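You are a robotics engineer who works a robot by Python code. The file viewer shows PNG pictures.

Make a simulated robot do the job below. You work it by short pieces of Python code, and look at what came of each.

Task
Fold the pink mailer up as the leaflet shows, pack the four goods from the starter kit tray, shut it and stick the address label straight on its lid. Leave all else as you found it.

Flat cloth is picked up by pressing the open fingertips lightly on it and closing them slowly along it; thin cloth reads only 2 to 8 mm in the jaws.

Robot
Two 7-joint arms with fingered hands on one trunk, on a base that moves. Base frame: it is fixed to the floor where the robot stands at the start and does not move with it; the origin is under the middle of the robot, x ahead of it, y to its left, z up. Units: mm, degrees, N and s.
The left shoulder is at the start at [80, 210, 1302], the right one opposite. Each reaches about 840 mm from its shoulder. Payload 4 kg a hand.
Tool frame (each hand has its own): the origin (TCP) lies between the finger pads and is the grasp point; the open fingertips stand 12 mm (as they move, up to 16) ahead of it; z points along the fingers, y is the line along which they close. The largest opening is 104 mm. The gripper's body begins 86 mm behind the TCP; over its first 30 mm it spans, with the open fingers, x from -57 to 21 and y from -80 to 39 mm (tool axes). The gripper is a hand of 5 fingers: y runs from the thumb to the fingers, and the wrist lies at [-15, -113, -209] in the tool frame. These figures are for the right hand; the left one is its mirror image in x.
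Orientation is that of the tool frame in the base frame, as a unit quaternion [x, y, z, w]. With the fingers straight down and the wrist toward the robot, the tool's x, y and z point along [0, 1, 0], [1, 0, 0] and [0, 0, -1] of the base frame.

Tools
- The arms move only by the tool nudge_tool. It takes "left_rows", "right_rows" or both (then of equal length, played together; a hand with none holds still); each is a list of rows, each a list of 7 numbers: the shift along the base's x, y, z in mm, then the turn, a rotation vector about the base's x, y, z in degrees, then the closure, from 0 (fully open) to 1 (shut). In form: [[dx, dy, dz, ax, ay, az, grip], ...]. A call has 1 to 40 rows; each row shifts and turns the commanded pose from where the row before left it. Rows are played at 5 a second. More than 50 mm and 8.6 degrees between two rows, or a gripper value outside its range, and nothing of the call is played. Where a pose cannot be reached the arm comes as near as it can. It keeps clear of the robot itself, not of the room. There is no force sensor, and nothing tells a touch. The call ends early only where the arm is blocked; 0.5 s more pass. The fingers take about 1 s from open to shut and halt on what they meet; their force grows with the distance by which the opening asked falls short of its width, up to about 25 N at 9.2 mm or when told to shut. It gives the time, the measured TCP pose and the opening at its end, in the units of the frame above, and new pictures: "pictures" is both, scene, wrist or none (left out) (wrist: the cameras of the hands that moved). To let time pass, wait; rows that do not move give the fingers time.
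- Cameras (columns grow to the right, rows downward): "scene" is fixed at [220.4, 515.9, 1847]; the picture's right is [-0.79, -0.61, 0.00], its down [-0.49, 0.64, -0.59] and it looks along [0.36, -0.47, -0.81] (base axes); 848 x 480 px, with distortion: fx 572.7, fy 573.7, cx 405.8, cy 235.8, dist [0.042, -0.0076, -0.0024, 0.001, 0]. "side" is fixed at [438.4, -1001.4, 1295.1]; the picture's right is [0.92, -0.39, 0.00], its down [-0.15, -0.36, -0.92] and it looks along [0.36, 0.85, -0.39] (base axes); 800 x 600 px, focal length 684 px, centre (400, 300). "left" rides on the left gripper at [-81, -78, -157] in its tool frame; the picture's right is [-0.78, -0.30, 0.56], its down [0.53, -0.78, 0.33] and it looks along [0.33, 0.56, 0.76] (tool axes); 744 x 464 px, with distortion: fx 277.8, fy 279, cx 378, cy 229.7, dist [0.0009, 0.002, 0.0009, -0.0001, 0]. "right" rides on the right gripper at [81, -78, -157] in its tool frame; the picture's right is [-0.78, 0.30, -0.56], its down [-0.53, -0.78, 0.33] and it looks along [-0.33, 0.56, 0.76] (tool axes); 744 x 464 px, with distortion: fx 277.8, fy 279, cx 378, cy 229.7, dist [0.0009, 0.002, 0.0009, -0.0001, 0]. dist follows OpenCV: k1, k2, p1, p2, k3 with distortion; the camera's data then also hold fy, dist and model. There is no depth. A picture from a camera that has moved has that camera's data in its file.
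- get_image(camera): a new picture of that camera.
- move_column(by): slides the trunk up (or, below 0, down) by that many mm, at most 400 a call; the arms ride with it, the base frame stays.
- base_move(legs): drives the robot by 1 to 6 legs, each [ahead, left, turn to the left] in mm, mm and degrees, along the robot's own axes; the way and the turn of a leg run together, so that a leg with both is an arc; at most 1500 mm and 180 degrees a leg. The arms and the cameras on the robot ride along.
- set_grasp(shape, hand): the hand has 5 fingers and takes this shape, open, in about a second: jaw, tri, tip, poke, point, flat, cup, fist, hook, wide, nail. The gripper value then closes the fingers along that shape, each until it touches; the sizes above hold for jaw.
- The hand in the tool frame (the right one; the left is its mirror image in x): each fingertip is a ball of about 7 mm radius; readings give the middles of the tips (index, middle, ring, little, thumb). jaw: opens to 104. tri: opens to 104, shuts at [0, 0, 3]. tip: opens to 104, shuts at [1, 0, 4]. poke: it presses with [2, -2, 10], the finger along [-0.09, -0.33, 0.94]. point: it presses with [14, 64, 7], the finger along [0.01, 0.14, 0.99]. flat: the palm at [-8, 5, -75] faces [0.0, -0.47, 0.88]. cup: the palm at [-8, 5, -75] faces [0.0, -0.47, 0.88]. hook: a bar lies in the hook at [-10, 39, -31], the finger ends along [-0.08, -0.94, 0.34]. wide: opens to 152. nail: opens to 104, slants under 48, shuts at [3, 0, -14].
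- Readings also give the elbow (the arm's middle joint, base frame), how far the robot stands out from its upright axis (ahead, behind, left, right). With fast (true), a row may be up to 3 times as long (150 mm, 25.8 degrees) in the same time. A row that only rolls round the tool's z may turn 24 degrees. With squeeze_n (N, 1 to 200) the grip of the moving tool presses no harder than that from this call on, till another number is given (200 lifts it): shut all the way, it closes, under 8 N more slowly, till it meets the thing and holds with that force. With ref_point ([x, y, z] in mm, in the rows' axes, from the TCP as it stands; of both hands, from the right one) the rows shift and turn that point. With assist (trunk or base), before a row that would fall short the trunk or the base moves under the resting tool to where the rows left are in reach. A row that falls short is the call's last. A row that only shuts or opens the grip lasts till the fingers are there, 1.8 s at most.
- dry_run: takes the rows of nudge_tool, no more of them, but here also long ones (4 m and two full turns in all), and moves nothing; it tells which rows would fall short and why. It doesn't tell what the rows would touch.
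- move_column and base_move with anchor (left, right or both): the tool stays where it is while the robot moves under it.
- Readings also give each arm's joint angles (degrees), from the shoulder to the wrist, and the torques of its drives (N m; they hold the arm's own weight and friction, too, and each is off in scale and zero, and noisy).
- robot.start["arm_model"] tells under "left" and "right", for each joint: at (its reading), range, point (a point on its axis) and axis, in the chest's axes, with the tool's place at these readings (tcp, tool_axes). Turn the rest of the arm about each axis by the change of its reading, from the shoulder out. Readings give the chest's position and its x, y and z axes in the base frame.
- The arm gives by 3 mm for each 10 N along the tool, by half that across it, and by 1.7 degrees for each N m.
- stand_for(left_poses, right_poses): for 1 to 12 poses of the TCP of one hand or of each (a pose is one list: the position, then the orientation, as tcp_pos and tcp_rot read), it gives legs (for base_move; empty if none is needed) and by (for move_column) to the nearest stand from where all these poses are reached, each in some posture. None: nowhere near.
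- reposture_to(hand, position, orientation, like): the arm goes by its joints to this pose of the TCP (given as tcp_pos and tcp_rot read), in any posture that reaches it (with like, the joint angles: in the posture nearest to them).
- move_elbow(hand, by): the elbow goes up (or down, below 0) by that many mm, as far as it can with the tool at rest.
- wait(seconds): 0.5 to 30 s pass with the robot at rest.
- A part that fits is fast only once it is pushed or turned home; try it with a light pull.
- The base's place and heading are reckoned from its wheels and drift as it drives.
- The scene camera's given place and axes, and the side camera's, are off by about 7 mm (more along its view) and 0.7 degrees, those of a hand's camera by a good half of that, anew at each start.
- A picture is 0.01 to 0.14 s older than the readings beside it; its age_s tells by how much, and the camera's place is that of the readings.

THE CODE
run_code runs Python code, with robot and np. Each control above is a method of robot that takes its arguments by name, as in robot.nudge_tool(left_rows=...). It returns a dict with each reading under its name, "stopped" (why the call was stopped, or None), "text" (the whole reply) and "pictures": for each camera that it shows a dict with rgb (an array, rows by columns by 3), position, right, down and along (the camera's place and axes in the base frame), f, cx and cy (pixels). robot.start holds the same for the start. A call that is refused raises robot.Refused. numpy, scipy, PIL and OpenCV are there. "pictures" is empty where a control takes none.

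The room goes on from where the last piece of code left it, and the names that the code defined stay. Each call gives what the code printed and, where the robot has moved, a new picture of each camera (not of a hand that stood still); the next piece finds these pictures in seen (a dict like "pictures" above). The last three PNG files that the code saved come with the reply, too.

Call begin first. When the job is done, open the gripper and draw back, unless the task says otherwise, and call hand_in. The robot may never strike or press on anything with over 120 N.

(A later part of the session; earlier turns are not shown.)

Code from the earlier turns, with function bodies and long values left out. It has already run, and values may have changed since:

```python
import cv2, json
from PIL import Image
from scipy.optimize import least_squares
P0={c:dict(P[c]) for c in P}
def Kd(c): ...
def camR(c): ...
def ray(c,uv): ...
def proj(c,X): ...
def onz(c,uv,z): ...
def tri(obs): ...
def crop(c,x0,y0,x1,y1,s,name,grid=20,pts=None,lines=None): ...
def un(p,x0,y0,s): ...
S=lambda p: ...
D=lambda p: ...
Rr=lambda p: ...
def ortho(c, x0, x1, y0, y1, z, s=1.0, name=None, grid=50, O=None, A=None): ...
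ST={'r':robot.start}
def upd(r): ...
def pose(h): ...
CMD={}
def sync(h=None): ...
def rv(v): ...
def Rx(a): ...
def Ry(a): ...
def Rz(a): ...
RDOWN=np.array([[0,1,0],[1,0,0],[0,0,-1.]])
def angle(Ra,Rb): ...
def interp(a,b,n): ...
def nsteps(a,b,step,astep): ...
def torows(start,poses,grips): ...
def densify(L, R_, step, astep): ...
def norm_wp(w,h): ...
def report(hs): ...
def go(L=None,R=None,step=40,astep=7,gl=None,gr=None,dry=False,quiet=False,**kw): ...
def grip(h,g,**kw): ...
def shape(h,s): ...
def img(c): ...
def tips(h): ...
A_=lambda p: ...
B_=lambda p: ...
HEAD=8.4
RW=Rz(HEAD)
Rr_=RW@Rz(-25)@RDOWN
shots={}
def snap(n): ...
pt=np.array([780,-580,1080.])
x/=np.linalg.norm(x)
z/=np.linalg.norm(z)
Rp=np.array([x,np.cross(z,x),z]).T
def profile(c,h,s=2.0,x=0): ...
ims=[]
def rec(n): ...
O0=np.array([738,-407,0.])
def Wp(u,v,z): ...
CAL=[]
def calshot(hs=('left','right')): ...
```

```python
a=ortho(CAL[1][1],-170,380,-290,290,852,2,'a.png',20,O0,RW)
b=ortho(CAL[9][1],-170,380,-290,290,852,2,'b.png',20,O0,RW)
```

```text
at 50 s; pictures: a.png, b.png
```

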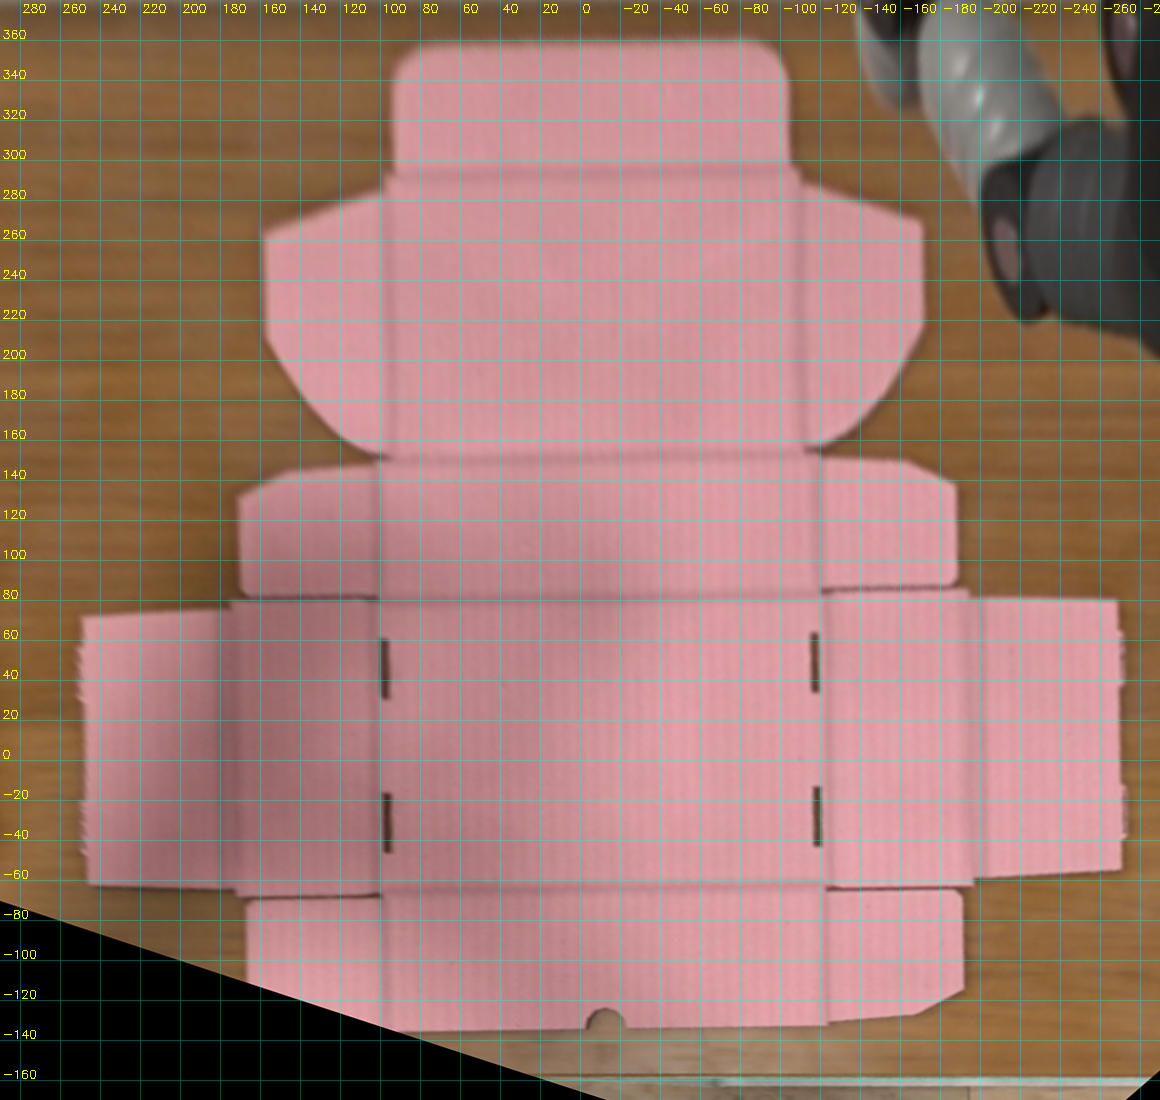

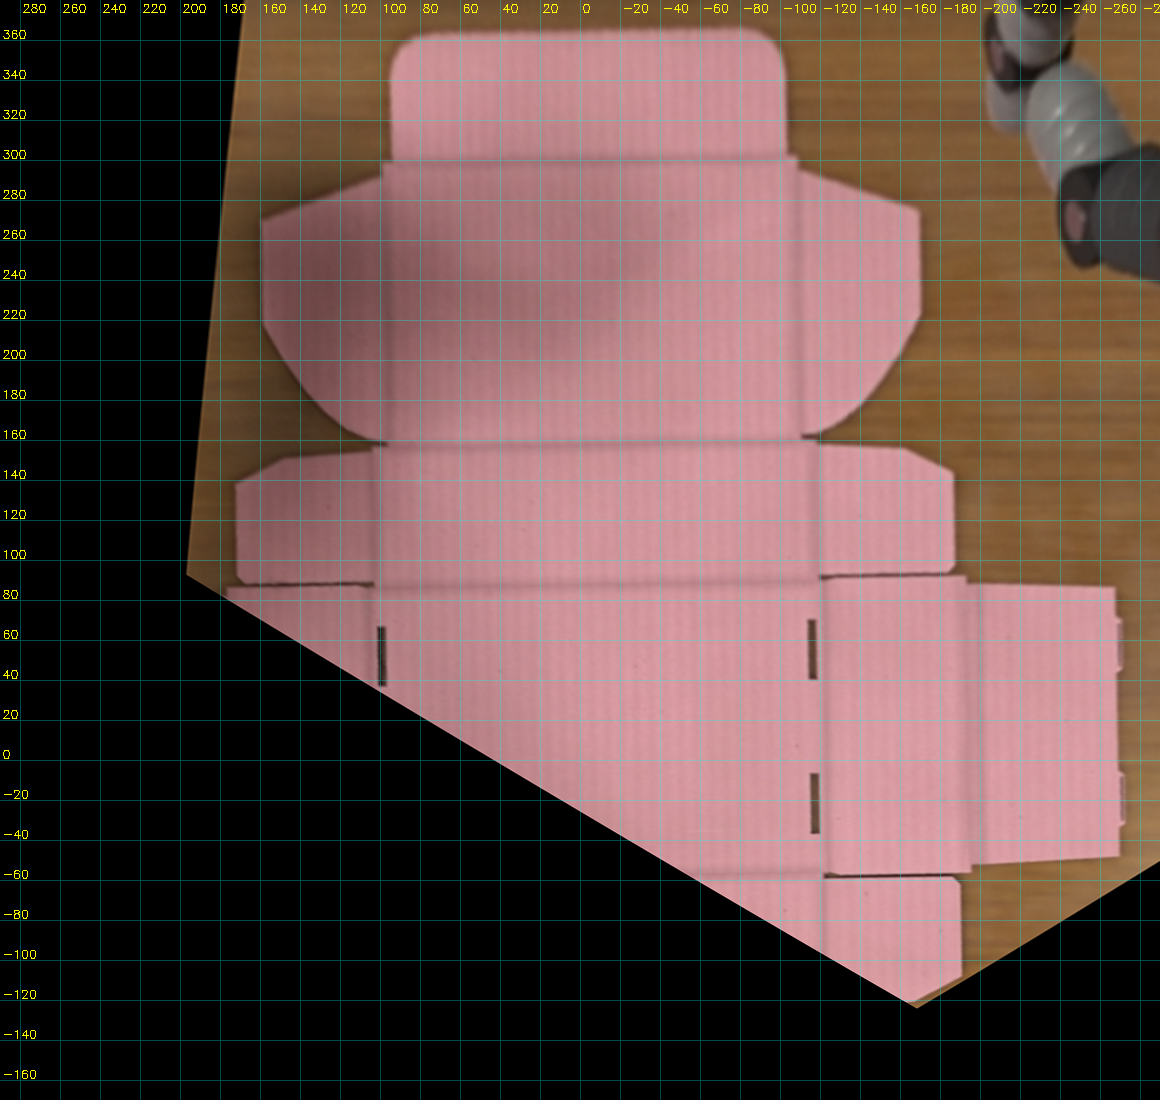

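```python
from scipy.ndimage import map_coordinates, gaussian_filter
# half outline (u,v>0) vertices and the segments used
HV=np.array([[-143,12],[-143,111.5],[-141,112],[-139,155],[-127,180],[-80,180], # front, ear
 [-70,186],[-67.5,260],[67.5,260],[70,186], # inner wall
 [80,180],[127,180],[139,155],[141,112], # back ear
 [204,164.5],[257,164.5],[279,104], # wing
 [290,99],[330,99],[350,80],[350,0]],float)
SEG=[(0,1,.05,.95),(2,3,.1,.9),(3,4,.15,.85),(4,5,.1,.9),(6,7,.1,.9),(7,8,.35,.65),(7,8,.03,.09),(7,8,.91,.97),(8,9,.1,.9),(10,11,.1,.9),(11,12,.15,.85),(12,13,.1,.6),(14,15,.1,.9),(15,16,.1,.9),(17,18,.1,.9),(19,20,.05,1)]
def samples(HV):
    P=[];N=[]
    for sgn in (1,-1):
        for i,j,a,b in SEG:
            n=max(2,int((b-a)*np.linalg.norm(HV0[j]-HV0[i])/6))
            for t in np.linspace(a,b,n):
                p=HV[i]*(1-t)+HV[j]*t;d=HV[j]-HV[i];nn=np.array([-d[1],d[0]])/np.linalg.norm(d)
                P.append([p[0],p[1]*sgn]);N.append([nn[0],nn[1]*sgn])
    return np.array(P),np.array(N)
HV0=HV.copy()
def corr(c,x):
    # x: 3 shift (camera axes, mm), 3 rot (camera axes, deg)
    R=camR(c).T;U,_,Vt=np.linalg.svd(R);R=U@Vt
    d=dict(c);d['position']=np.array(c['position'])+R@x[:3];Q=R@rv(x[3:6])
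    d['right'],d['down'],d['along']=Q.T;return d
VIEWS=[(h,c) for h,c,_ in CAL]+[('scene',P0['scene']),('side',P0['side'])]
names=['left','right','scene','side']
def unpack(x):
    return x[:4],{n:x[4+6*i:10+6*i] for i,n in enumerate(names)},x[28:28+HV0.size].reshape(-1,2)+HV0,x[28+HV0.size:].reshape(-1,6)
def blank3(b,P): return np.c_[P,np.zeros(len(P))]@Rz(b[2]).T+np.array([b[0],b[1],b[3]])
x=np.zeros(28+HV0.size+6*len(CAL));x[:4]=[*Wp(13,-8,0)[:2],9.2,852]
x[4+12:4+15]=camR(P0['scene'])@(O0-Wp(13,-8,0))*-1;x[4+18:4+21]=camR(P0['side'])@(O0-Wp(13,-8,0))*-1
def viewcam(k,cc,pv):
    h,c=VIEWS[k];return corr(c,cc[h]+(pv[k] if k<len(CAL) else 0))
def detect(x,rng):
    b,cc,hv,pv=unpack(x);P,N=samples(hv);obs=[]
    for k,(h,c0) in enumerate(VIEWS):
        c=viewcam(k,cc,pv);im=c['rgb'].astype(float);B=gaussian_filter(im[...,2],.6)
        ratio=gaussian_filter(im[...,2]/(im[...,1]+1),.8);rr=gaussian_filter(im[...,0]/(im[...,1]+1),.8)
        X=blank3(b,P);q=proj(c,X);q2=proj(c,blank3(b,P+N));T=np.c_[-N[:,1],N[:,0]];q3=proj(c,blank3(b,P+T))
        front=(X-c['position'])@c['along']>30
        t=q3-q;t/=np.linalg.norm(t,axis=1)[:,None];n=np.c_[-t[:,1],t[:,0]];sc=((q2-q)*n).sum(1);n*=np.sign(sc)[:,None];sc=abs(sc)
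        I=[];Q=[];NN=[]
        for i in range(len(P)):
            if not front[i] or not(8<q[i,0]<im.shape[1]-8 and 8<q[i,1]<im.shape[0]-8): continue
            r=max(2.5,rng*sc[i]);s=np.arange(-r,r+.01,.25);pts=q[i]+s[:,None]*n[i]
            v=map_coordinates(B,pts.T[::-1],order=1,mode='nearest');g=-(v[4:]-v[:-4]);j=g.argmax()
            if j in(0,len(g)-1) or g[j]<12: continue
            w=np.maximum(g-g[j]*.6,0)*(abs(np.arange(len(g))-j)<8);e=q[i]+n[i]*(w@s[2:-2])/w.sum()
            f=lambda a,p:map_coordinates(a,p[::-1,None],order=1,mode='nearest')[0]
            if f(ratio,e-3*n[i])>.93 and f(rr,e-3*n[i])>1.2 and f(ratio,e+4*n[i])<.8: I.append(i);Q.append(e);NN.append(n[i])
        obs.append((np.array(I,int),np.array(Q),np.array(NN)))
    return obs
def res(x,obs):
    b,cc,hv,pv=unpack(x);P,N=samples(hv);X=blank3(b,P);out=[]
    for k,(I,Q,NN) in enumerate(obs):
        if len(I): out.append(((proj(viewcam(k,cc,pv),X[I])-Q)*NN).sum(1)/.5)
    for n in names: out.append(cc[n]/(np.array([4,4,4,.4,.4,.4]) if n in('left','right') else np.array([15,15,15,1,1,1])))
    out.append((hv-HV0).ravel()/1.5);out.append((pv/np.array([.7,.7,.7,.1,.1,.1])).ravel())
    return np.concatenate(out)
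for rng in (12,6,3,2):
    obs=detect(x,rng);s=least_squares(res,x,args=(obs,),loss='soft_l1',max_nfev=15);x=s.x
    print(rng,[len(o[0]) for o in obs],np.median(abs(s.fun))*.5)
b,cc,hv,pv=unpack(x)
with np.printoptions(precision=2): print(b);print(cc);print(hv.T);print(pv)
```

```text
12 [179, 175, 106, 110, 86, 86, 125, 71, 99, 121, 187, 107] 0.41999685522606706
6 [180, 175, 105, 108, 96, 135, 129, 79, 106, 122, 120, 103] 0.09028508737058959
3 [180, 174, 106, 110, 123, 135, 129, 128, 102, 122, 134, 165] 0.05905386833445859
2 [180, 174, 106, 110, 123, 135, 129, 128, 103, 122, 199, 195] 0.05808216858384735
[ 752.95 -406.98    9.04  841.11]
{'left': array([ 5.09,  2.58,  8.56, -0.39, -0.08, -0.12]), 'right': array([-5.45, -1.28,  6.58, -0.08, -0.03,  0.25]), 'scene': array([-0.2 , -8.7 , 53.95,  0.05, -0.36, -0.2 ]), 'side': array([12.17, 11.55, 22.03, -0.25, -0.22, -0.12])}
[[-144.37 -144.39 -142.49 -139.41 -127.    -80.    -71.29  -68.16   67.69   70.49   80.    126.5   138.91  141.68  204.    258.72  280.46  290.    330.
   351.6   351.6 ]
 [  12.    111.5   112.07  156.54  181.01  181.03  186.04  261.3   261.23  186.02  180.96  180.91  156.19  112.04  165.88  165.93  104.38   99.55   99.58
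    80.     -0.  ]]
[[ 0.01 -0.05  4.82 -0.06 -0.04 -0.04]
 [-0.17 -1.48  2.13 -0.03 -0.06 -0.01]
 [ 1.43 -0.1  -2.31 -0.06  0.09  0.03]
 [-0.26  0.78 -2.09  0.05 -0.03  0.03]
 [-4.86 -0.38  1.31  0.03 -0.08  0.  ]
 [ 3.9   0.22  1.72  0.02  0.14  0.03]
 [-0.46  0.52 -0.44  0.08 -0.07  0.03]
 [ 0.33 -0.54  0.04 -0.01  0.01 -0.06]
 [ 0.84  0.13 -0.16 -0.    0.13 -0.03]
 [-2.59  0.32 -1.05 -0.04 -0.02  0.02]]
at 50 s; pictures: none, as the robot has not moved
```

```python
def ftip(h,i=0): return np.array(ST['r'][h+'_fingertips'][i],float)
FT={h:ftip(h) for h in ('left','right')}
def at(h,p,R,ft=None):
    ft=FT[h] if ft is None else np.array(ft,float)
    return (np.array(p,float)-R@ft,R)
RL=RW@Rz(-25)@Ry(0)@RDOWN;RR=RW@Rz(25)@Ry(0)@RDOWN
go(L=at('left',Wp(-10,95,930),RL),R=at('right',Wp(-10,-110,930),RR),dry=True)
```

```text
every row is in reach
left fingertips at the last pose, as now bent (base frame): [[715.0, -315.0, 930.0], [656.0, -272.0, 988.0], [657.0, -257.0, 993.0], [662.0, -246.0, 997.0], [684.0, -310.0, 957.0]]
right fingertips at the last pose, as now bent (base frame): [[743.0, -517.0, 930.0], [697.0, -576.0, 987.0], [703.0, -590.0, 993.0], [710.0, -599.0, 997.0], [714.0, -531.0, 957.0]]
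at 50 s; pictures: scene, side
```

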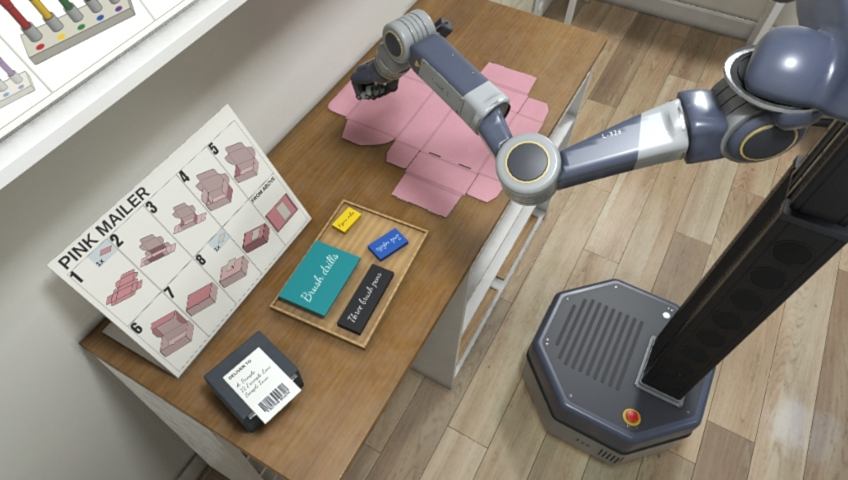

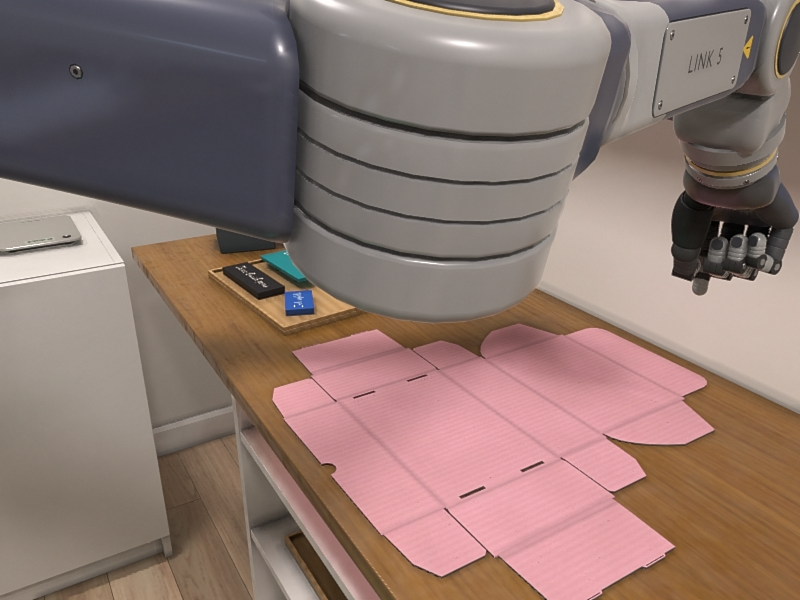

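```python
go(L=at('left',Wp(-10,95,930),RL),R=at('right',Wp(-10,-110,930),RR))
go(L=at('left',Wp(-10,95,870),RL),R=at('right',Wp(-10,-110,870),RR),step=15)
def probe(h,d,n,thr=1.6,verbose=True):
    d=np.array(d,float);u=d/np.linalg.norm(d);e0=None
    for i in range(n):
        p,R=CMD[h];go(**{'L' if h=='left' else 'R':(p+d,R)},quiet=True)
        t=tips(h)[0];e=(CMD[h][0]+R@FT[h]-t)@u
        if e0 is None: e0=e
        if verbose: print(h,'tip',t,'lag %.1f'%e,'ft',ftip(h),'tq',np.round(ST['r'][h+'_joint torques'],1))
        if e-e0>thr: break
        e0=min(e0,e)
    return t
probe('left',[0,0,-2],14,2.5);probe('right',[0,0,-2],14,2.5)
```

```text
left pos [ 659.9 -282.4  929.9] err [ 0.7  0.7 -0.4] aerr 0.3 w 0.4 q [ 48.  45. -86.  96.  32. -63.  21.] elb [ 320.  -52. 1092.]
right pos [ 699.2 -561.9  931.4] err [-0.1  2.1  1.6] aerr 0.2 w 0.2 q [  60.   61. -100.   97.   47.  -49.   21.] elb [ 428. -876. 1157.]
left pos [ 659.6 -282.9  871.4] err [0.4 0.2 1.1] aerr 0.4 w 0.4 q [ 49.  40. -90.  89.  28. -54.  19.] elb [ 307.  -67. 1072.]
right pos [ 697.8 -564.   871.5] err [-1.5  0.   1.7] aerr 0.2 w 0.2 q [  61.   54. -105.   90.   42.  -42.   19.] elb [ 416. -861. 1128.]
left tip [ 714.4 -313.3  868.2] lag 0.2 ft [-14.3  61.7   0.3] tq [ 0.8  7.3  3.3  4.4 -0.2  0.9 -0.1]
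left tip [ 711.9 -314.2  865.2] lag -0.8 ft [-14.3  61.7   0.3] tq [ 1.2  7.1  3.3  4.9 -0.3  0.8 -0. ]
left tip [ 713.9 -313.2  862.9] lag -1.1 ft [-14.3  61.7   0.3] tq [ 1.   6.9  3.2  4.8 -0.3  0.9 -0.1]
left tip [ 713.  -315.6  861.2] lag -0.8 ft [-14.3  61.7   0.3] tq [ 1.2  7.   3.1  5.2 -0.3  0.9 -0.1]
left tip [ 713.2 -314.9  860.8] lag 0.8 ft [-14.3  61.7   0.3] tq [ 1.4  6.9  3.2  4.8 -0.3  0.9 -0.1]
left tip [ 713.5 -314.   858.5] lag 0.5 ft [-14.3  61.7   0.3] tq [ 1.2  6.9  3.1  5.1 -0.2  0.8 -0. ]
left tip [ 713.7 -314.9  855.4] lag -0.6 ft [-14.3  61.7   0.3] tq [ 1.4  6.9  3.1  4.6 -0.3  0.9 -0.1]
left tip [ 714.3 -315.2  853.3] lag -0.7 ft [-14.3  61.7   0.3] tq [ 1.4  6.7  2.9  4.8 -0.3  0.9 -0.1]
left tip [ 714.  -315.1  849.7] lag -2.3 ft [-14.3  61.7   0.3] tq [ 1.3  6.9  3.1  5.2 -0.3  0.8 -0. ]
left tip [ 715.3 -313.   849.9] lag -0.1 ft [-14.3  61.7   0.3] tq [ 1.   6.8  3.2  4.9 -0.2  0.9 -0.1]
left tip [ 715.6 -314.2  849. ] lag 1.0 ft [-13.8  62.8  -0.3] tq [ 1.4  6.5  2.8  4.6 -0.2  0.7 -0.1]
right tip [ 742.9 -515.4  870.6] lag 2.6 ft [14.3 63.2 -0.2] tq [ 0.9  9.6  3.7  3.6 -0.1  1.  -0. ]
right tip [ 742.9 -517.7  866.3] lag 0.3 ft [14.3 63.2 -0.2] tq [ 0.8  8.8  3.8  3.8 -0.3  0.9  0. ]
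right tip [ 742.3 -517.2  865. ] lag 1.0 ft [14.3 63.2 -0.2] tq [ 0.3  8.9  4.   3.8 -0.3  0.8  0. ]
right tip [ 742.5 -517.2  861.8] lag -0.2 ft [14.3 63.2 -0.2] tq [ 0.5  8.8  3.7  3.9 -0.3  0.9 -0. ]
right tip [ 742.6 -517.5  860.2] lag 0.2 ft [14.3 63.2 -0.2] tq [ 0.8  8.7  3.9  4.2 -0.3  0.8  0. ]
right tip [ 742.5 -517.8  858.2] lag 0.2 ft [14.3 63.2 -0.2] tq [ 0.8  9.6  3.7  3.9 -0.1  0.9 -0. ]
right tip [ 742.7 -516.9  855.9] lag -0.1 ft [14.3 63.2 -0.2] tq [ 1.   9.6  3.6  3.8 -0.1  1.  -0. ]
right tip [ 741.6 -517.3  854.7] lag 0.7 ft [14.3 63.2 -0.2] tq [ 0.5  9.   3.9  4.  -0.2  0.8  0. ]
right tip [ 743.2 -517.2  852.3] lag 0.3 ft [14.3 63.2 -0.2] tq [ 0.6  9.4  3.9  4.1 -0.2  0.8  0. ]
right tip [ 742.7 -516.7  849.8] lag -0.2 ft [14.3 63.2 -0.2] tq [ 0.6  8.8  3.8  4.2 -0.2  0.8  0. ]
right tip [ 744.4 -517.   849.1] lag 1.1 ft [14.3 63.2 -0.2] tq [ 0.2  8.5  3.6  3.6 -0.2  0.8  0. ]
right tip [ 743.7 -517.   850.1] lag 4.1 ft [14.3 63.2 -0.2] tq [ 0.9  8.3  2.8  2.9 -0.2  0.4 -0.1]
at 67 s; pictures: scene, right, left, side
```

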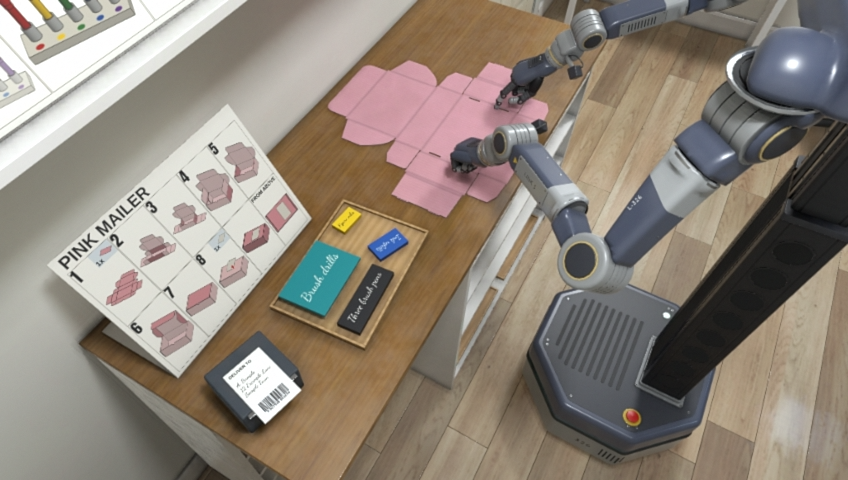

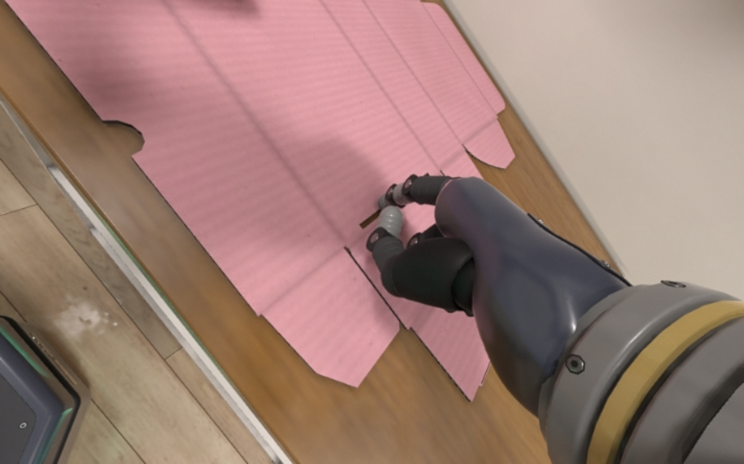

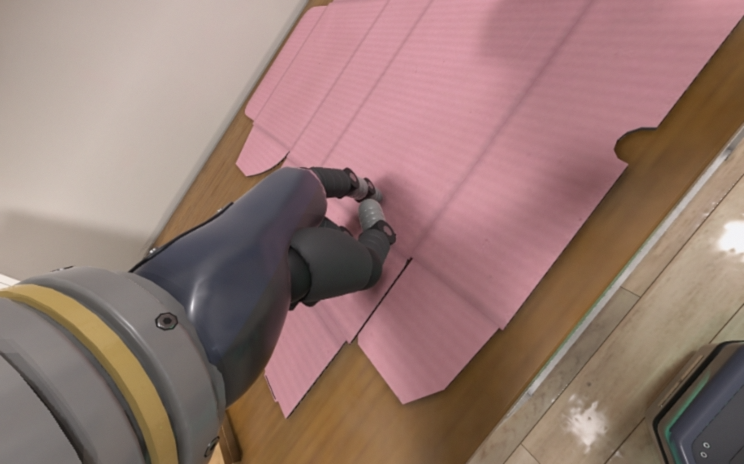

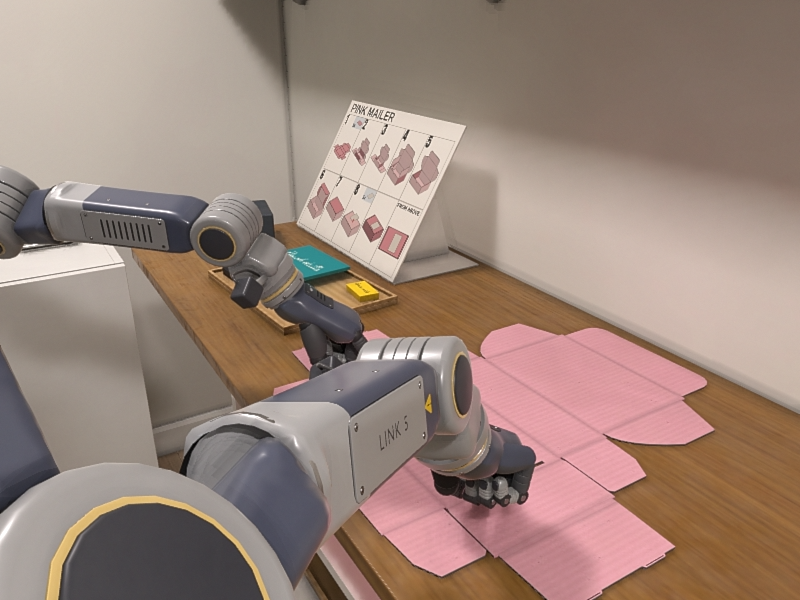

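```python
go(L=at('left',Wp(-10,95,880),RL),R=at('right',Wp(-10,-110,880),RR),step=15)
CC={k:v.copy() for k,v in cc.items()}
def cam(n): 
    d=corr(robot.get_image(camera=n)['pictures'][n],CC[n]);d['name']=n;return d
def sn(n):
    d=corr(seen[n],CC[n]);d['name']=n;return d
ZT=840.5
O=np.array([b[0],b[1],ZT]);AW=Rz(b[2])
def W(u,v,z): return O+AW@np.array([u,v,z],float)
def toW(p): return (np.array(p,float)-O)@AW
def onW(c,uv,z): return toW(onz(c,uv,ZT+z))
ortho(corr(P0['scene'],CC['scene']),-220,420,-560,950,0,1,'a.png',50,O,AW)
ims=[]
for n in ['jaw0','jaw1','point','poke','flat','nail.6']:
    c,_,(p,R),ft=shots[n];c=corr(c,CC['side'])
    A=np.array([-R[:,2],-R[:,1],np.cross(R[:,2],R[:,1])]).T
    im=ortho(c,-25,135,-110,80,0,2.7,None,20,p,A)
    for t in ft:
        q=proj(c,p+R@t)[0];o,v=ray(c,q);X=o+v*((p-o)@R[:,0])/(v@R[:,0]);t2=(X-p)@R
        cv2.circle(im,(int((80+t2[1])*2.7),int((135+t2[2])*2.7)),int(7*2.7),(0,255,0),1)
    ims.append(im)
Image.fromarray(np.vstack([np.hstack(ims[i:i+3]) for i in (0,3)])).save('b.png')
```

```text
left pos [ 659.5 -284.2  880.1] err [ 0.3 -1.1 -0.2] aerr 0.2 w 96.1 q [ 49.  40. -90.  90.  28. -55.  20.] elb [ 309.  -62. 1075.]
right pos [ 697.5 -564.5  880.2] err [-1.8 -0.5  0.4] aerr 0.2 w 0.0 q [  61.   55. -104.   91.   42.  -43.   19.] elb [ 417. -864. 1132.]
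at 68 s; pictures: scene, right, left, side, a.png, b.png
```

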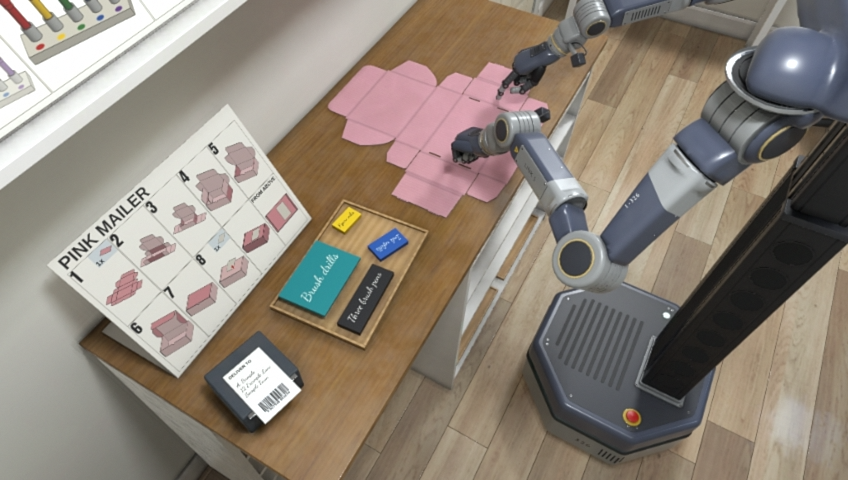

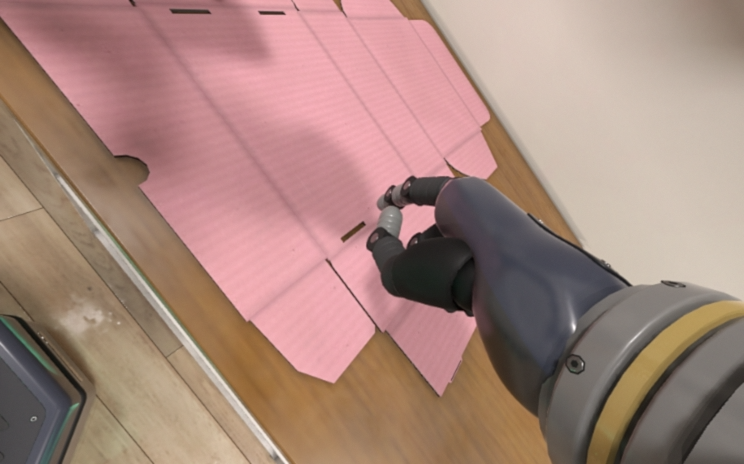

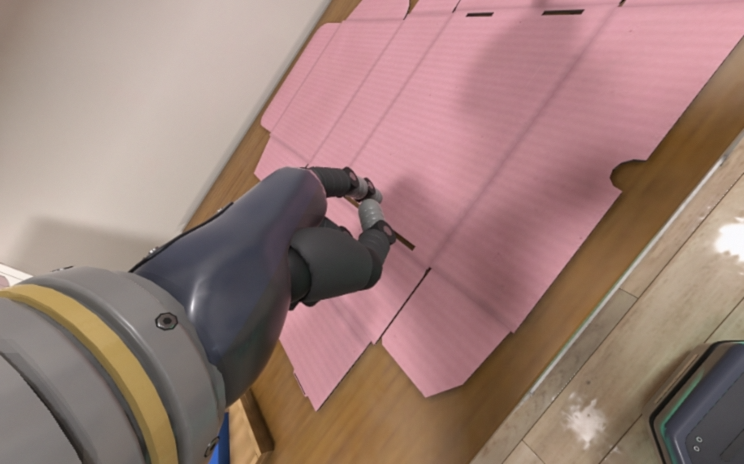

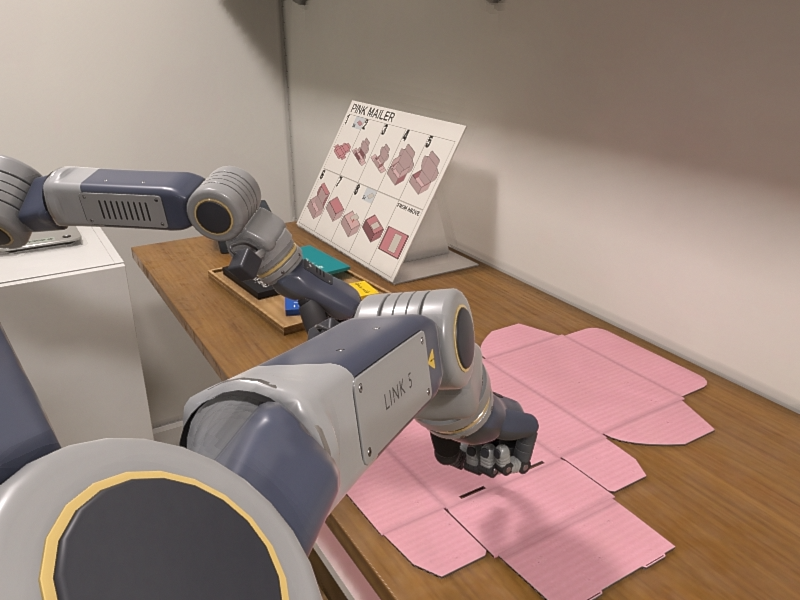

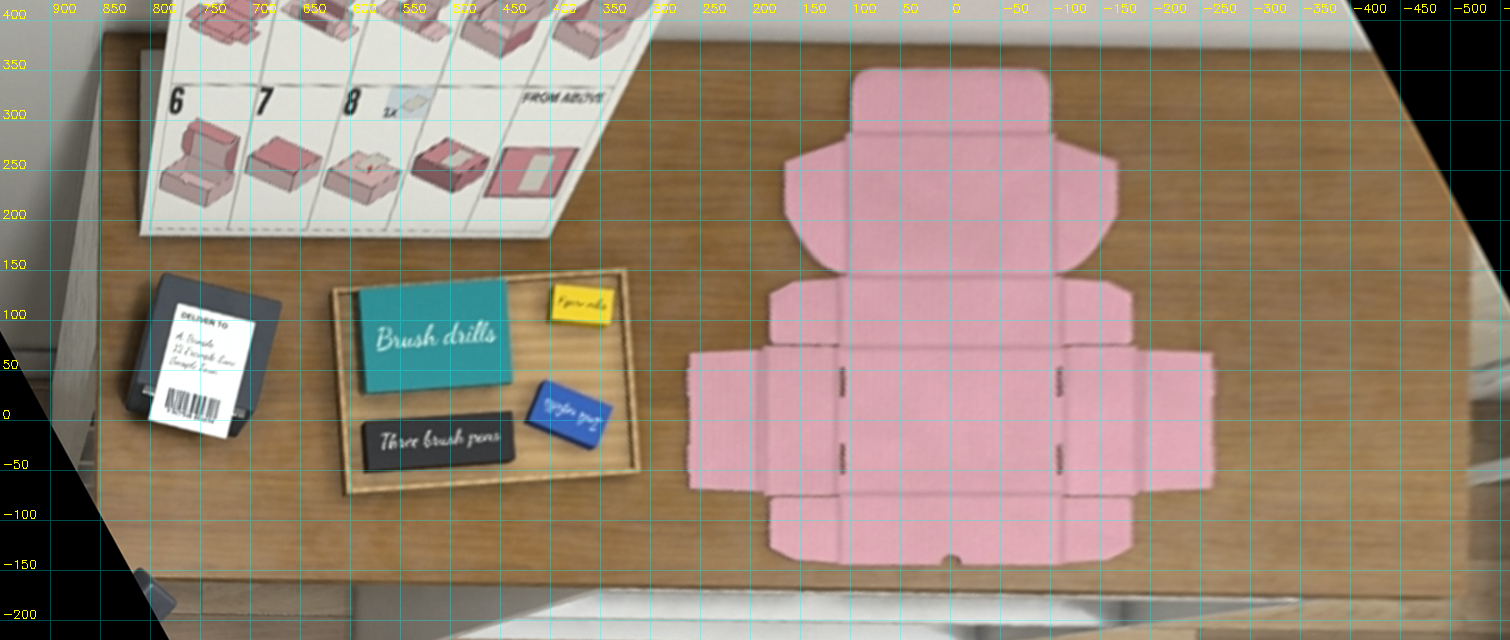

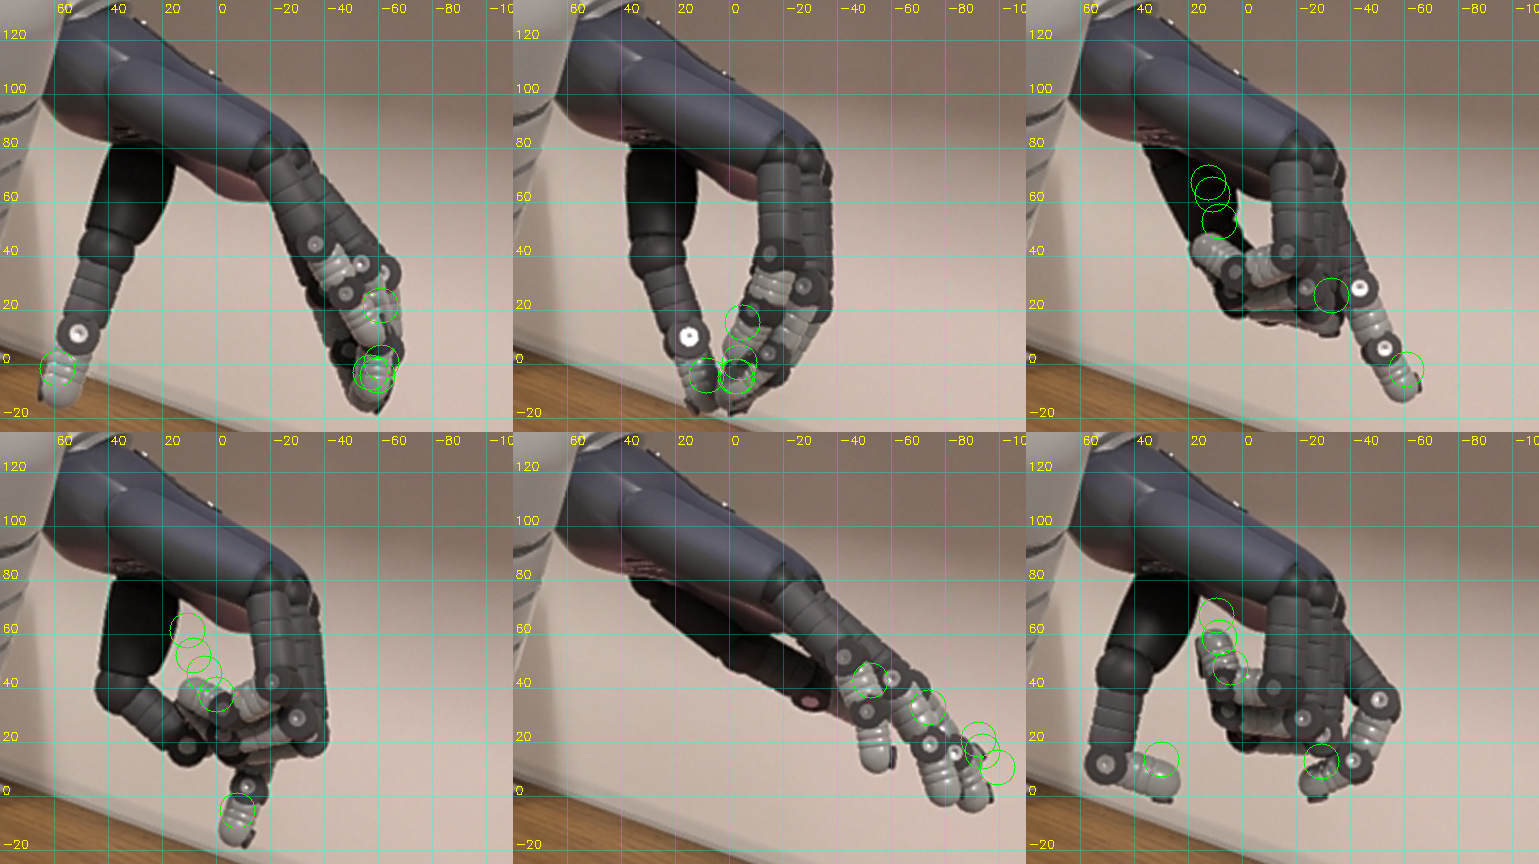

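```python
FT={h:ftip(h) for h in ('left','right')}
go(L=at('left',W(10,85,25),RL),R=at('right',W(10,-85,25),RR),step=20)
go(L=at('left',W(10,85,5),RL),R=at('right',W(10,-85,5),RR),step=6)
def tq(): print('tq L',np.round(ST['r']['left_joint torques'],1),'R',np.round(ST['r']['right_joint torques'],1))
def tw(): print('tips L',toW(tips('left')[0]),'R',toW(tips('right')[0]),'ft',ftip('left'),ftip('right'))
tq();tw()
go(L=at('left',W(-42,85,5),RL),R=at('right',W(-42,-85,5),RR),step=6)
tq();tw()
```

```text
left pos [ 694.  -290.4  865.3] err [ 0.1  0.8 -0.8] aerr 0.1 w 96.1 q [ 40.  43. -85.  81.  31. -51.  20.] elb [ 339.  -76. 1081.]
right pos [ 731.8 -534.7  866.7] err [-0.2  0.7  0.5] aerr 0.2 w 0.0 q [  51.   55. -100.   82.   44.  -42.   20.] elb [ 452. -837. 1134.]
left pos [ 695.2 -291.8  846.9] err [ 1.3 -0.6  0.8] aerr 0.6 w 96.1 q [ 40.  41. -86.  78.  30. -48.  19.] elb [ 334.  -80. 1074.]
right pos [ 730.6 -534.8  848.7] err [-1.4  0.6  2.5] aerr 0.3 w 0.0 q [  50.   53. -101.   79.   42.  -39.   19.] elb [ 450. -830. 1128.]
tq L [ 0.9  7.4  2.5  3.5 -0.1  0.4 -0.1] R [ 0.6  9.3  3.4  3.  -0.2  0.7 -0. ]
tips L [12.9 83.7  6.8] R [  9.6 -83.7   8. ] ft [-12.8  63.7   0.2] [14.2 63.2  0.5]
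left pos [ 644.  -300.3  847.1] err [ 1.5 -0.9  1. ] aerr 0.7 w 0.1 q [ 52.  35. -94.  89.  22. -51.  21.] elb [ 290.  -82. 1056.]
right pos [ 677.5 -543.5  848. ] err [-3.2  0.   1.8] aerr 0.7 w 0.0 q [  61.   50. -107.   90.   34.  -41.   24.] elb [ 403. -852. 1109.]
tq L [ 0.2  5.1  1.7  3.8  0.1 -0.1 -0.1] R [ 0.4  7.5  1.8  3.4  0.   0.  -0.1]
tips L [-39.2  83.1   7.5] R [-44.1 -84.2   7.7] ft [-13.2  63.6  -0.1] [14.2 63.2  0.5]
at 73 s; pictures: scene, right, left, side
```

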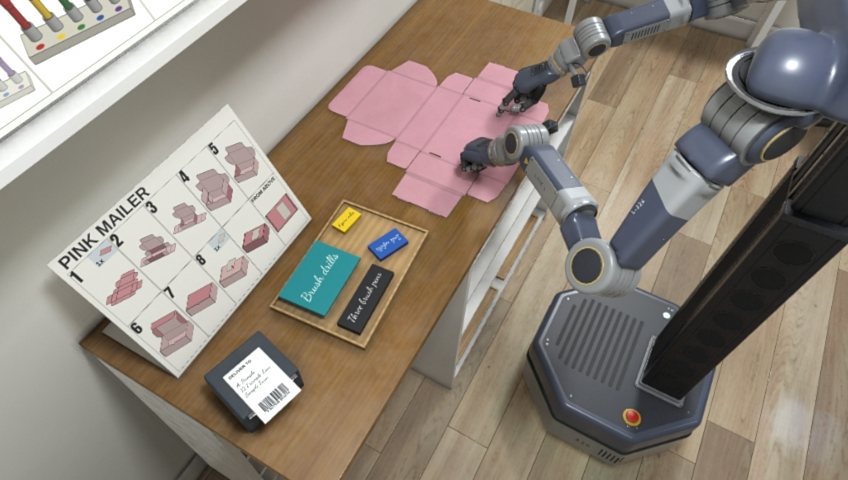

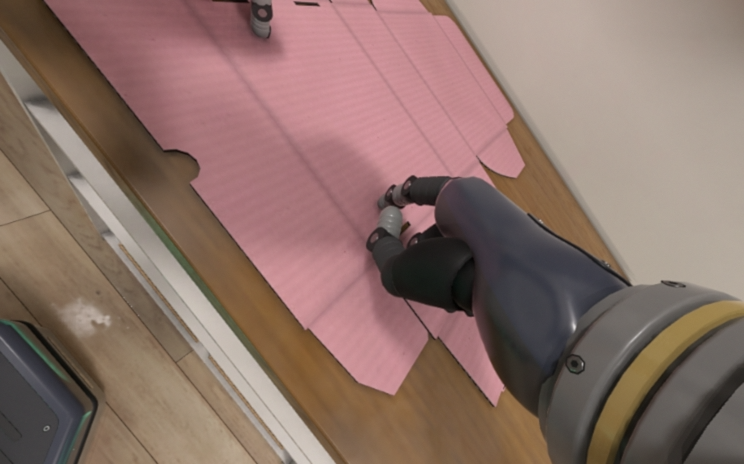

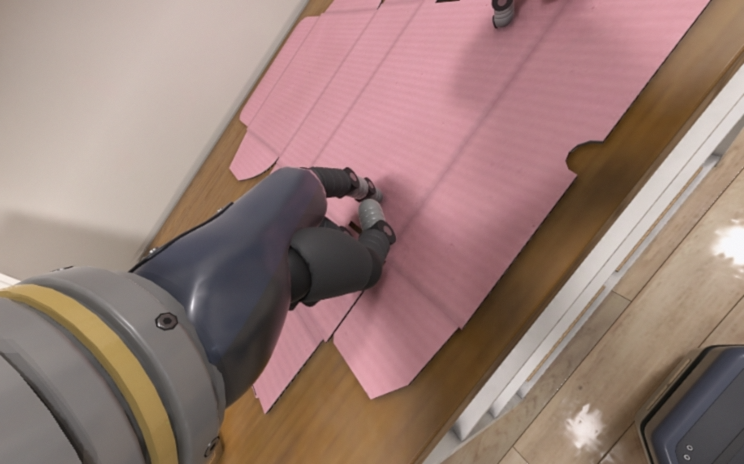

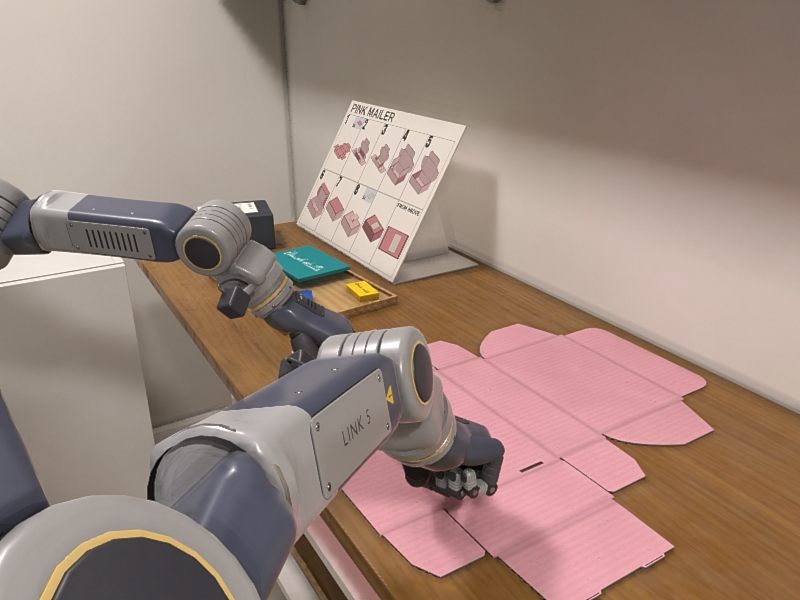

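```python
AM=robot.start['arm_model']
def fk(h,q,r=None):
    m=AM[h];r=r or ST['r'];C=np.array(r['chest axes']).T;c0=np.array(r['chest position'])
    R=np.eye(3);t=np.zeros(3);ax=[];pt=[]
    for i in range(7):
        a=np.array(m['axis'][i]);a/=np.linalg.norm(a);p=np.array(m['point'][i])
        ax.append(C@R@a);pt.append(C@(R@p+t)+c0)
        Q=rv(a*(q[i]-m['at'][i]));t=t+R@(p-Q@p);R=R@Q
    return C@(R@np.array(m['tcp'])+t)+c0, C@R@np.array(m['tool_axes']).T,np.array(ax),np.array(pt)
def jac(h,X=None):
    p,R,ax,pt=fk(h,ST['r'][h+'_joint angles']);X=p if X is None else X
    return np.cross(ax,X-pt)/1000
for h in ('left','right'):
    p,R,_,_=fk(h,ST['r'][h+'_joint angles']);print(p-pose(h)[0],angle(R,pose(h)[1]))
def torq(h,n=4):
    T=[]
    for i in range(n):
        r=upd(robot.wait(seconds=.5));T.append(r[h+'_joint torques'])
    return np.mean(T,0)
def torq2(n=4):
    T=[]
    for i in range(n):
        r=upd(robot.wait(seconds=.5));T.append([r['left_joint torques'],r['right_joint torques']])
    return dict(zip(('left','right'),np.mean(T,0)))
WT=1/np.array([.4,.4,.25,.25,.08,.08,.06])
def force(h,t,t0,X=None):
    J=jac(h,tips(h)[0] if X is None else X)
    F=np.linalg.lstsq(J*WT[:,None],(np.array(t)-t0)*WT,rcond=None)[0]
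    return F@AW   # force the hand exerts, work axes
T1=torq2()
go(L=at('left',W(-42,85,25),RL),R=at('right',W(-42,-85,25),RR),step=6)
T0=torq2()
for h in T0: print(h,force(h,T1[h],T0[h]),T1[h],T0[h])
```

```text
[-2.8  0.2 -0.4] 0.12063198980505577
[-1.5 -0.2 -1.7] 0.08164869683092323
left pos [ 643.4 -299.2  864.6] err [ 0.9  0.2 -1.5] aerr 0.1 w 0.1 q [ 51.  37. -93.  92.  24. -54.  22.] elb [ 292.  -74. 1062.]
right pos [ 679.1 -544.5  867.6] err [-1.6 -1.   1.4] aerr 0.1 w 0.3 q [  61.   51. -106.   93.   35.  -44.   24.] elb [ 411. -855. 1118.]
left [-2.1  0.2 -3.2] [ 0.8  5.4  1.4  4.   0.1 -0.  -0.2] [ 0.9  6.6  3.2  5.  -0.2  0.8 -0.1]
right [-1.2  0.1 -3.6] [ 0.3  7.6  2.   3.4 -0.   0.1 -0.1] [ 0.6  8.4  3.7  4.2 -0.3  0.8  0. ]
at 78 s; pictures: scene, right, left, side
```

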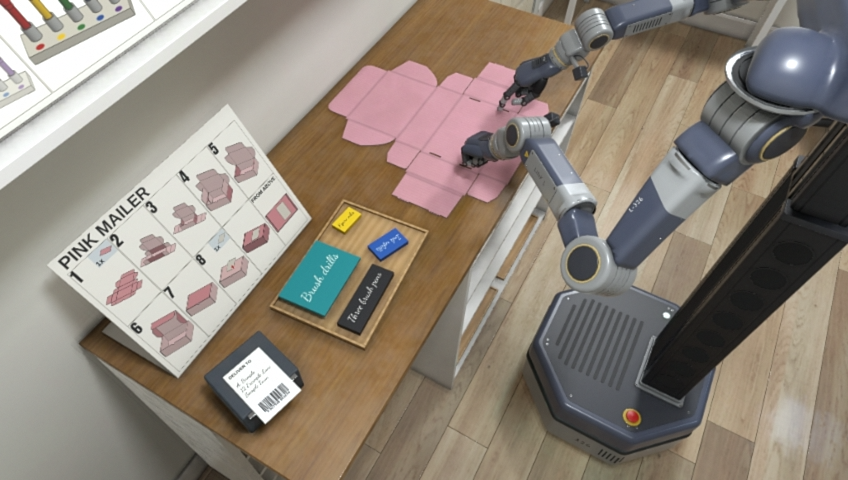

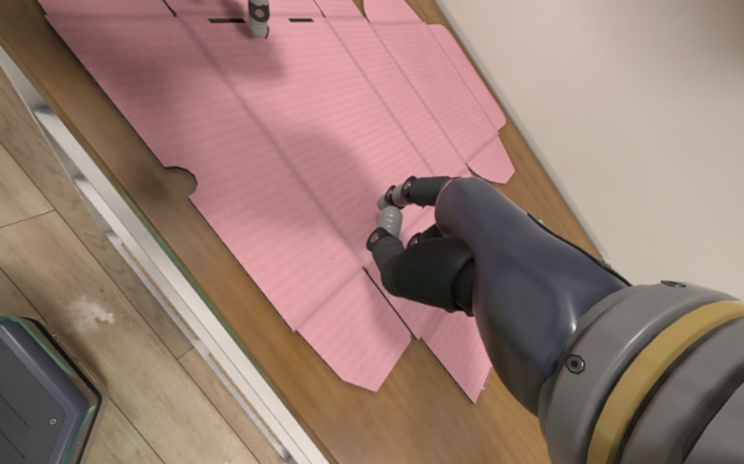

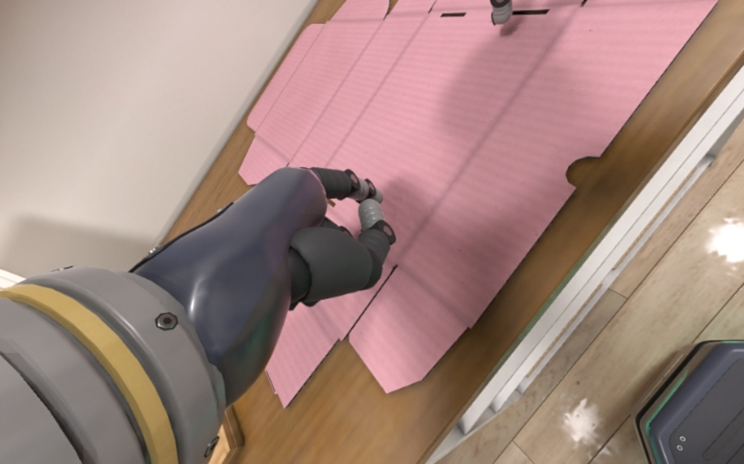

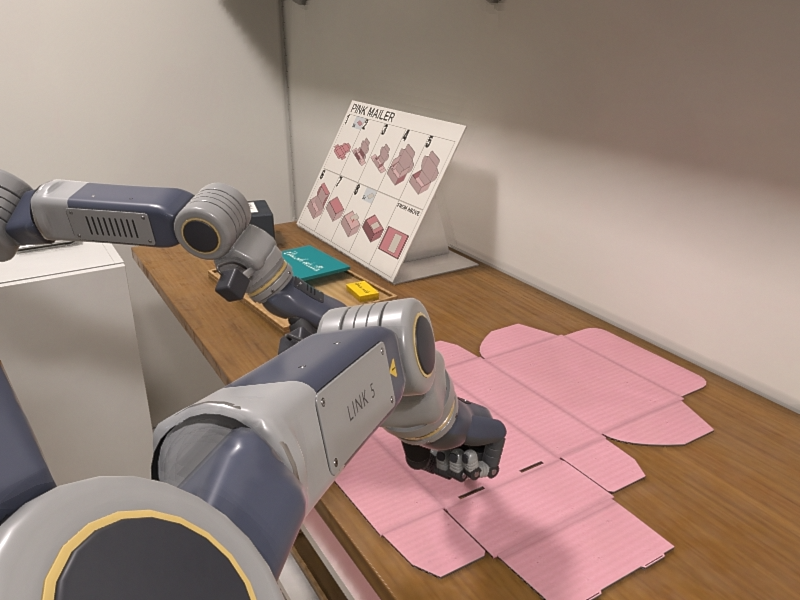

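```python
go(L=at('left',W(-42,130,110),RL),R=at('right',W(-42,-130,110),RR),step=25)
shape('left','flat');shape('right','flat');upd(robot.wait(seconds=1))
for h in ('left','right'): print(ST['r'][h+'_fingertips'])
FT={h:ftip(h,1) for h in ('left','right')}
def ori(yaw=0,pitch=0,roll=0):
    # yaw: about z (0 = fingers' y toward +u); pitch: raises the fingers forward; roll: about the forward axis
    return AW@Rz(yaw)@Rx(roll)@Ry(-pitch)@RDOWN
RL=ori(-25,5);RR=ori(25,5)
go(L=at('left',W(20,85,25),RL),R=at('right',W(20,-85,25),RR),step=25)
T0=torq2(2)
print(np.array([toW(t) for t in tips('left')]))
```

```text
left pos [ 635.1 -255.6  948.8] err [-0.4 -0.6 -2.3] aerr 0.1 w 0.1 q [ 57.  45. -88. 103.  35. -65.  18.] elb [ 288.  -39. 1091.]
right pos [ 686.6 -587.3  951.8] err [-1.1  0.7  0.6] aerr 0.3 w 0.3 q [  67.   64. -101.  102.   51.  -50.   18.] elb [ 403. -896. 1175.]
left flat 96.1 [[-11.6, 95.1, -22.7], [11.2, 97.8, -10.5], [31.9, 89.2, -15.0], [55.8, 67.9, -29.0], [-42.2, 55.2, -47.5]]
right flat 0.3 [[12.2, 94.3, -22.1], [-11.6, 98.0, -12.0], [-32.0, 89.3, -15.8], [-55.7, 67.9, -27.9], [41.9, 56.0, -48.2]]
[[-10.9, 95.7, -23.5], [11.6, 106.5, -19.9], [31.8, 93.7, -18.9], [55.5, 74.3, -35.8], [-42.6, 56.5, -47.4]]
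[[11.6, 95.9, -24.7], [-10.2, 105.8, -19.0], [-31.9, 97.7, -24.6], [-55.0, 76.2, -37.1], [39.5, 56.0, -47.8]]
left pos [ 657.7 -303.3  836.2] err [ 1.9 -1.  -0.2] aerr 0.1 w 0.0 q [ 52.  32. -94.  86.  18. -45.  22.] elb [ 281.  -90. 1047.]
right pos [ 693.2 -537.7  837. ] err [-1.2 -0.3 -0.4] aerr 0.2 w 0.3 q [  62.   46. -107.   87.   31.  -35.   21.] elb [ 392. -845. 1097.]
[[  1.9  67.8  28.3]
 [ 21.6  84.   24.4]
 [ 19.2 106.8  23.8]
 [  9.8 137.8  37.6]
 [-47.5  58.6  46.9]]
at 86 s; pictures: scene, right, left, side
```

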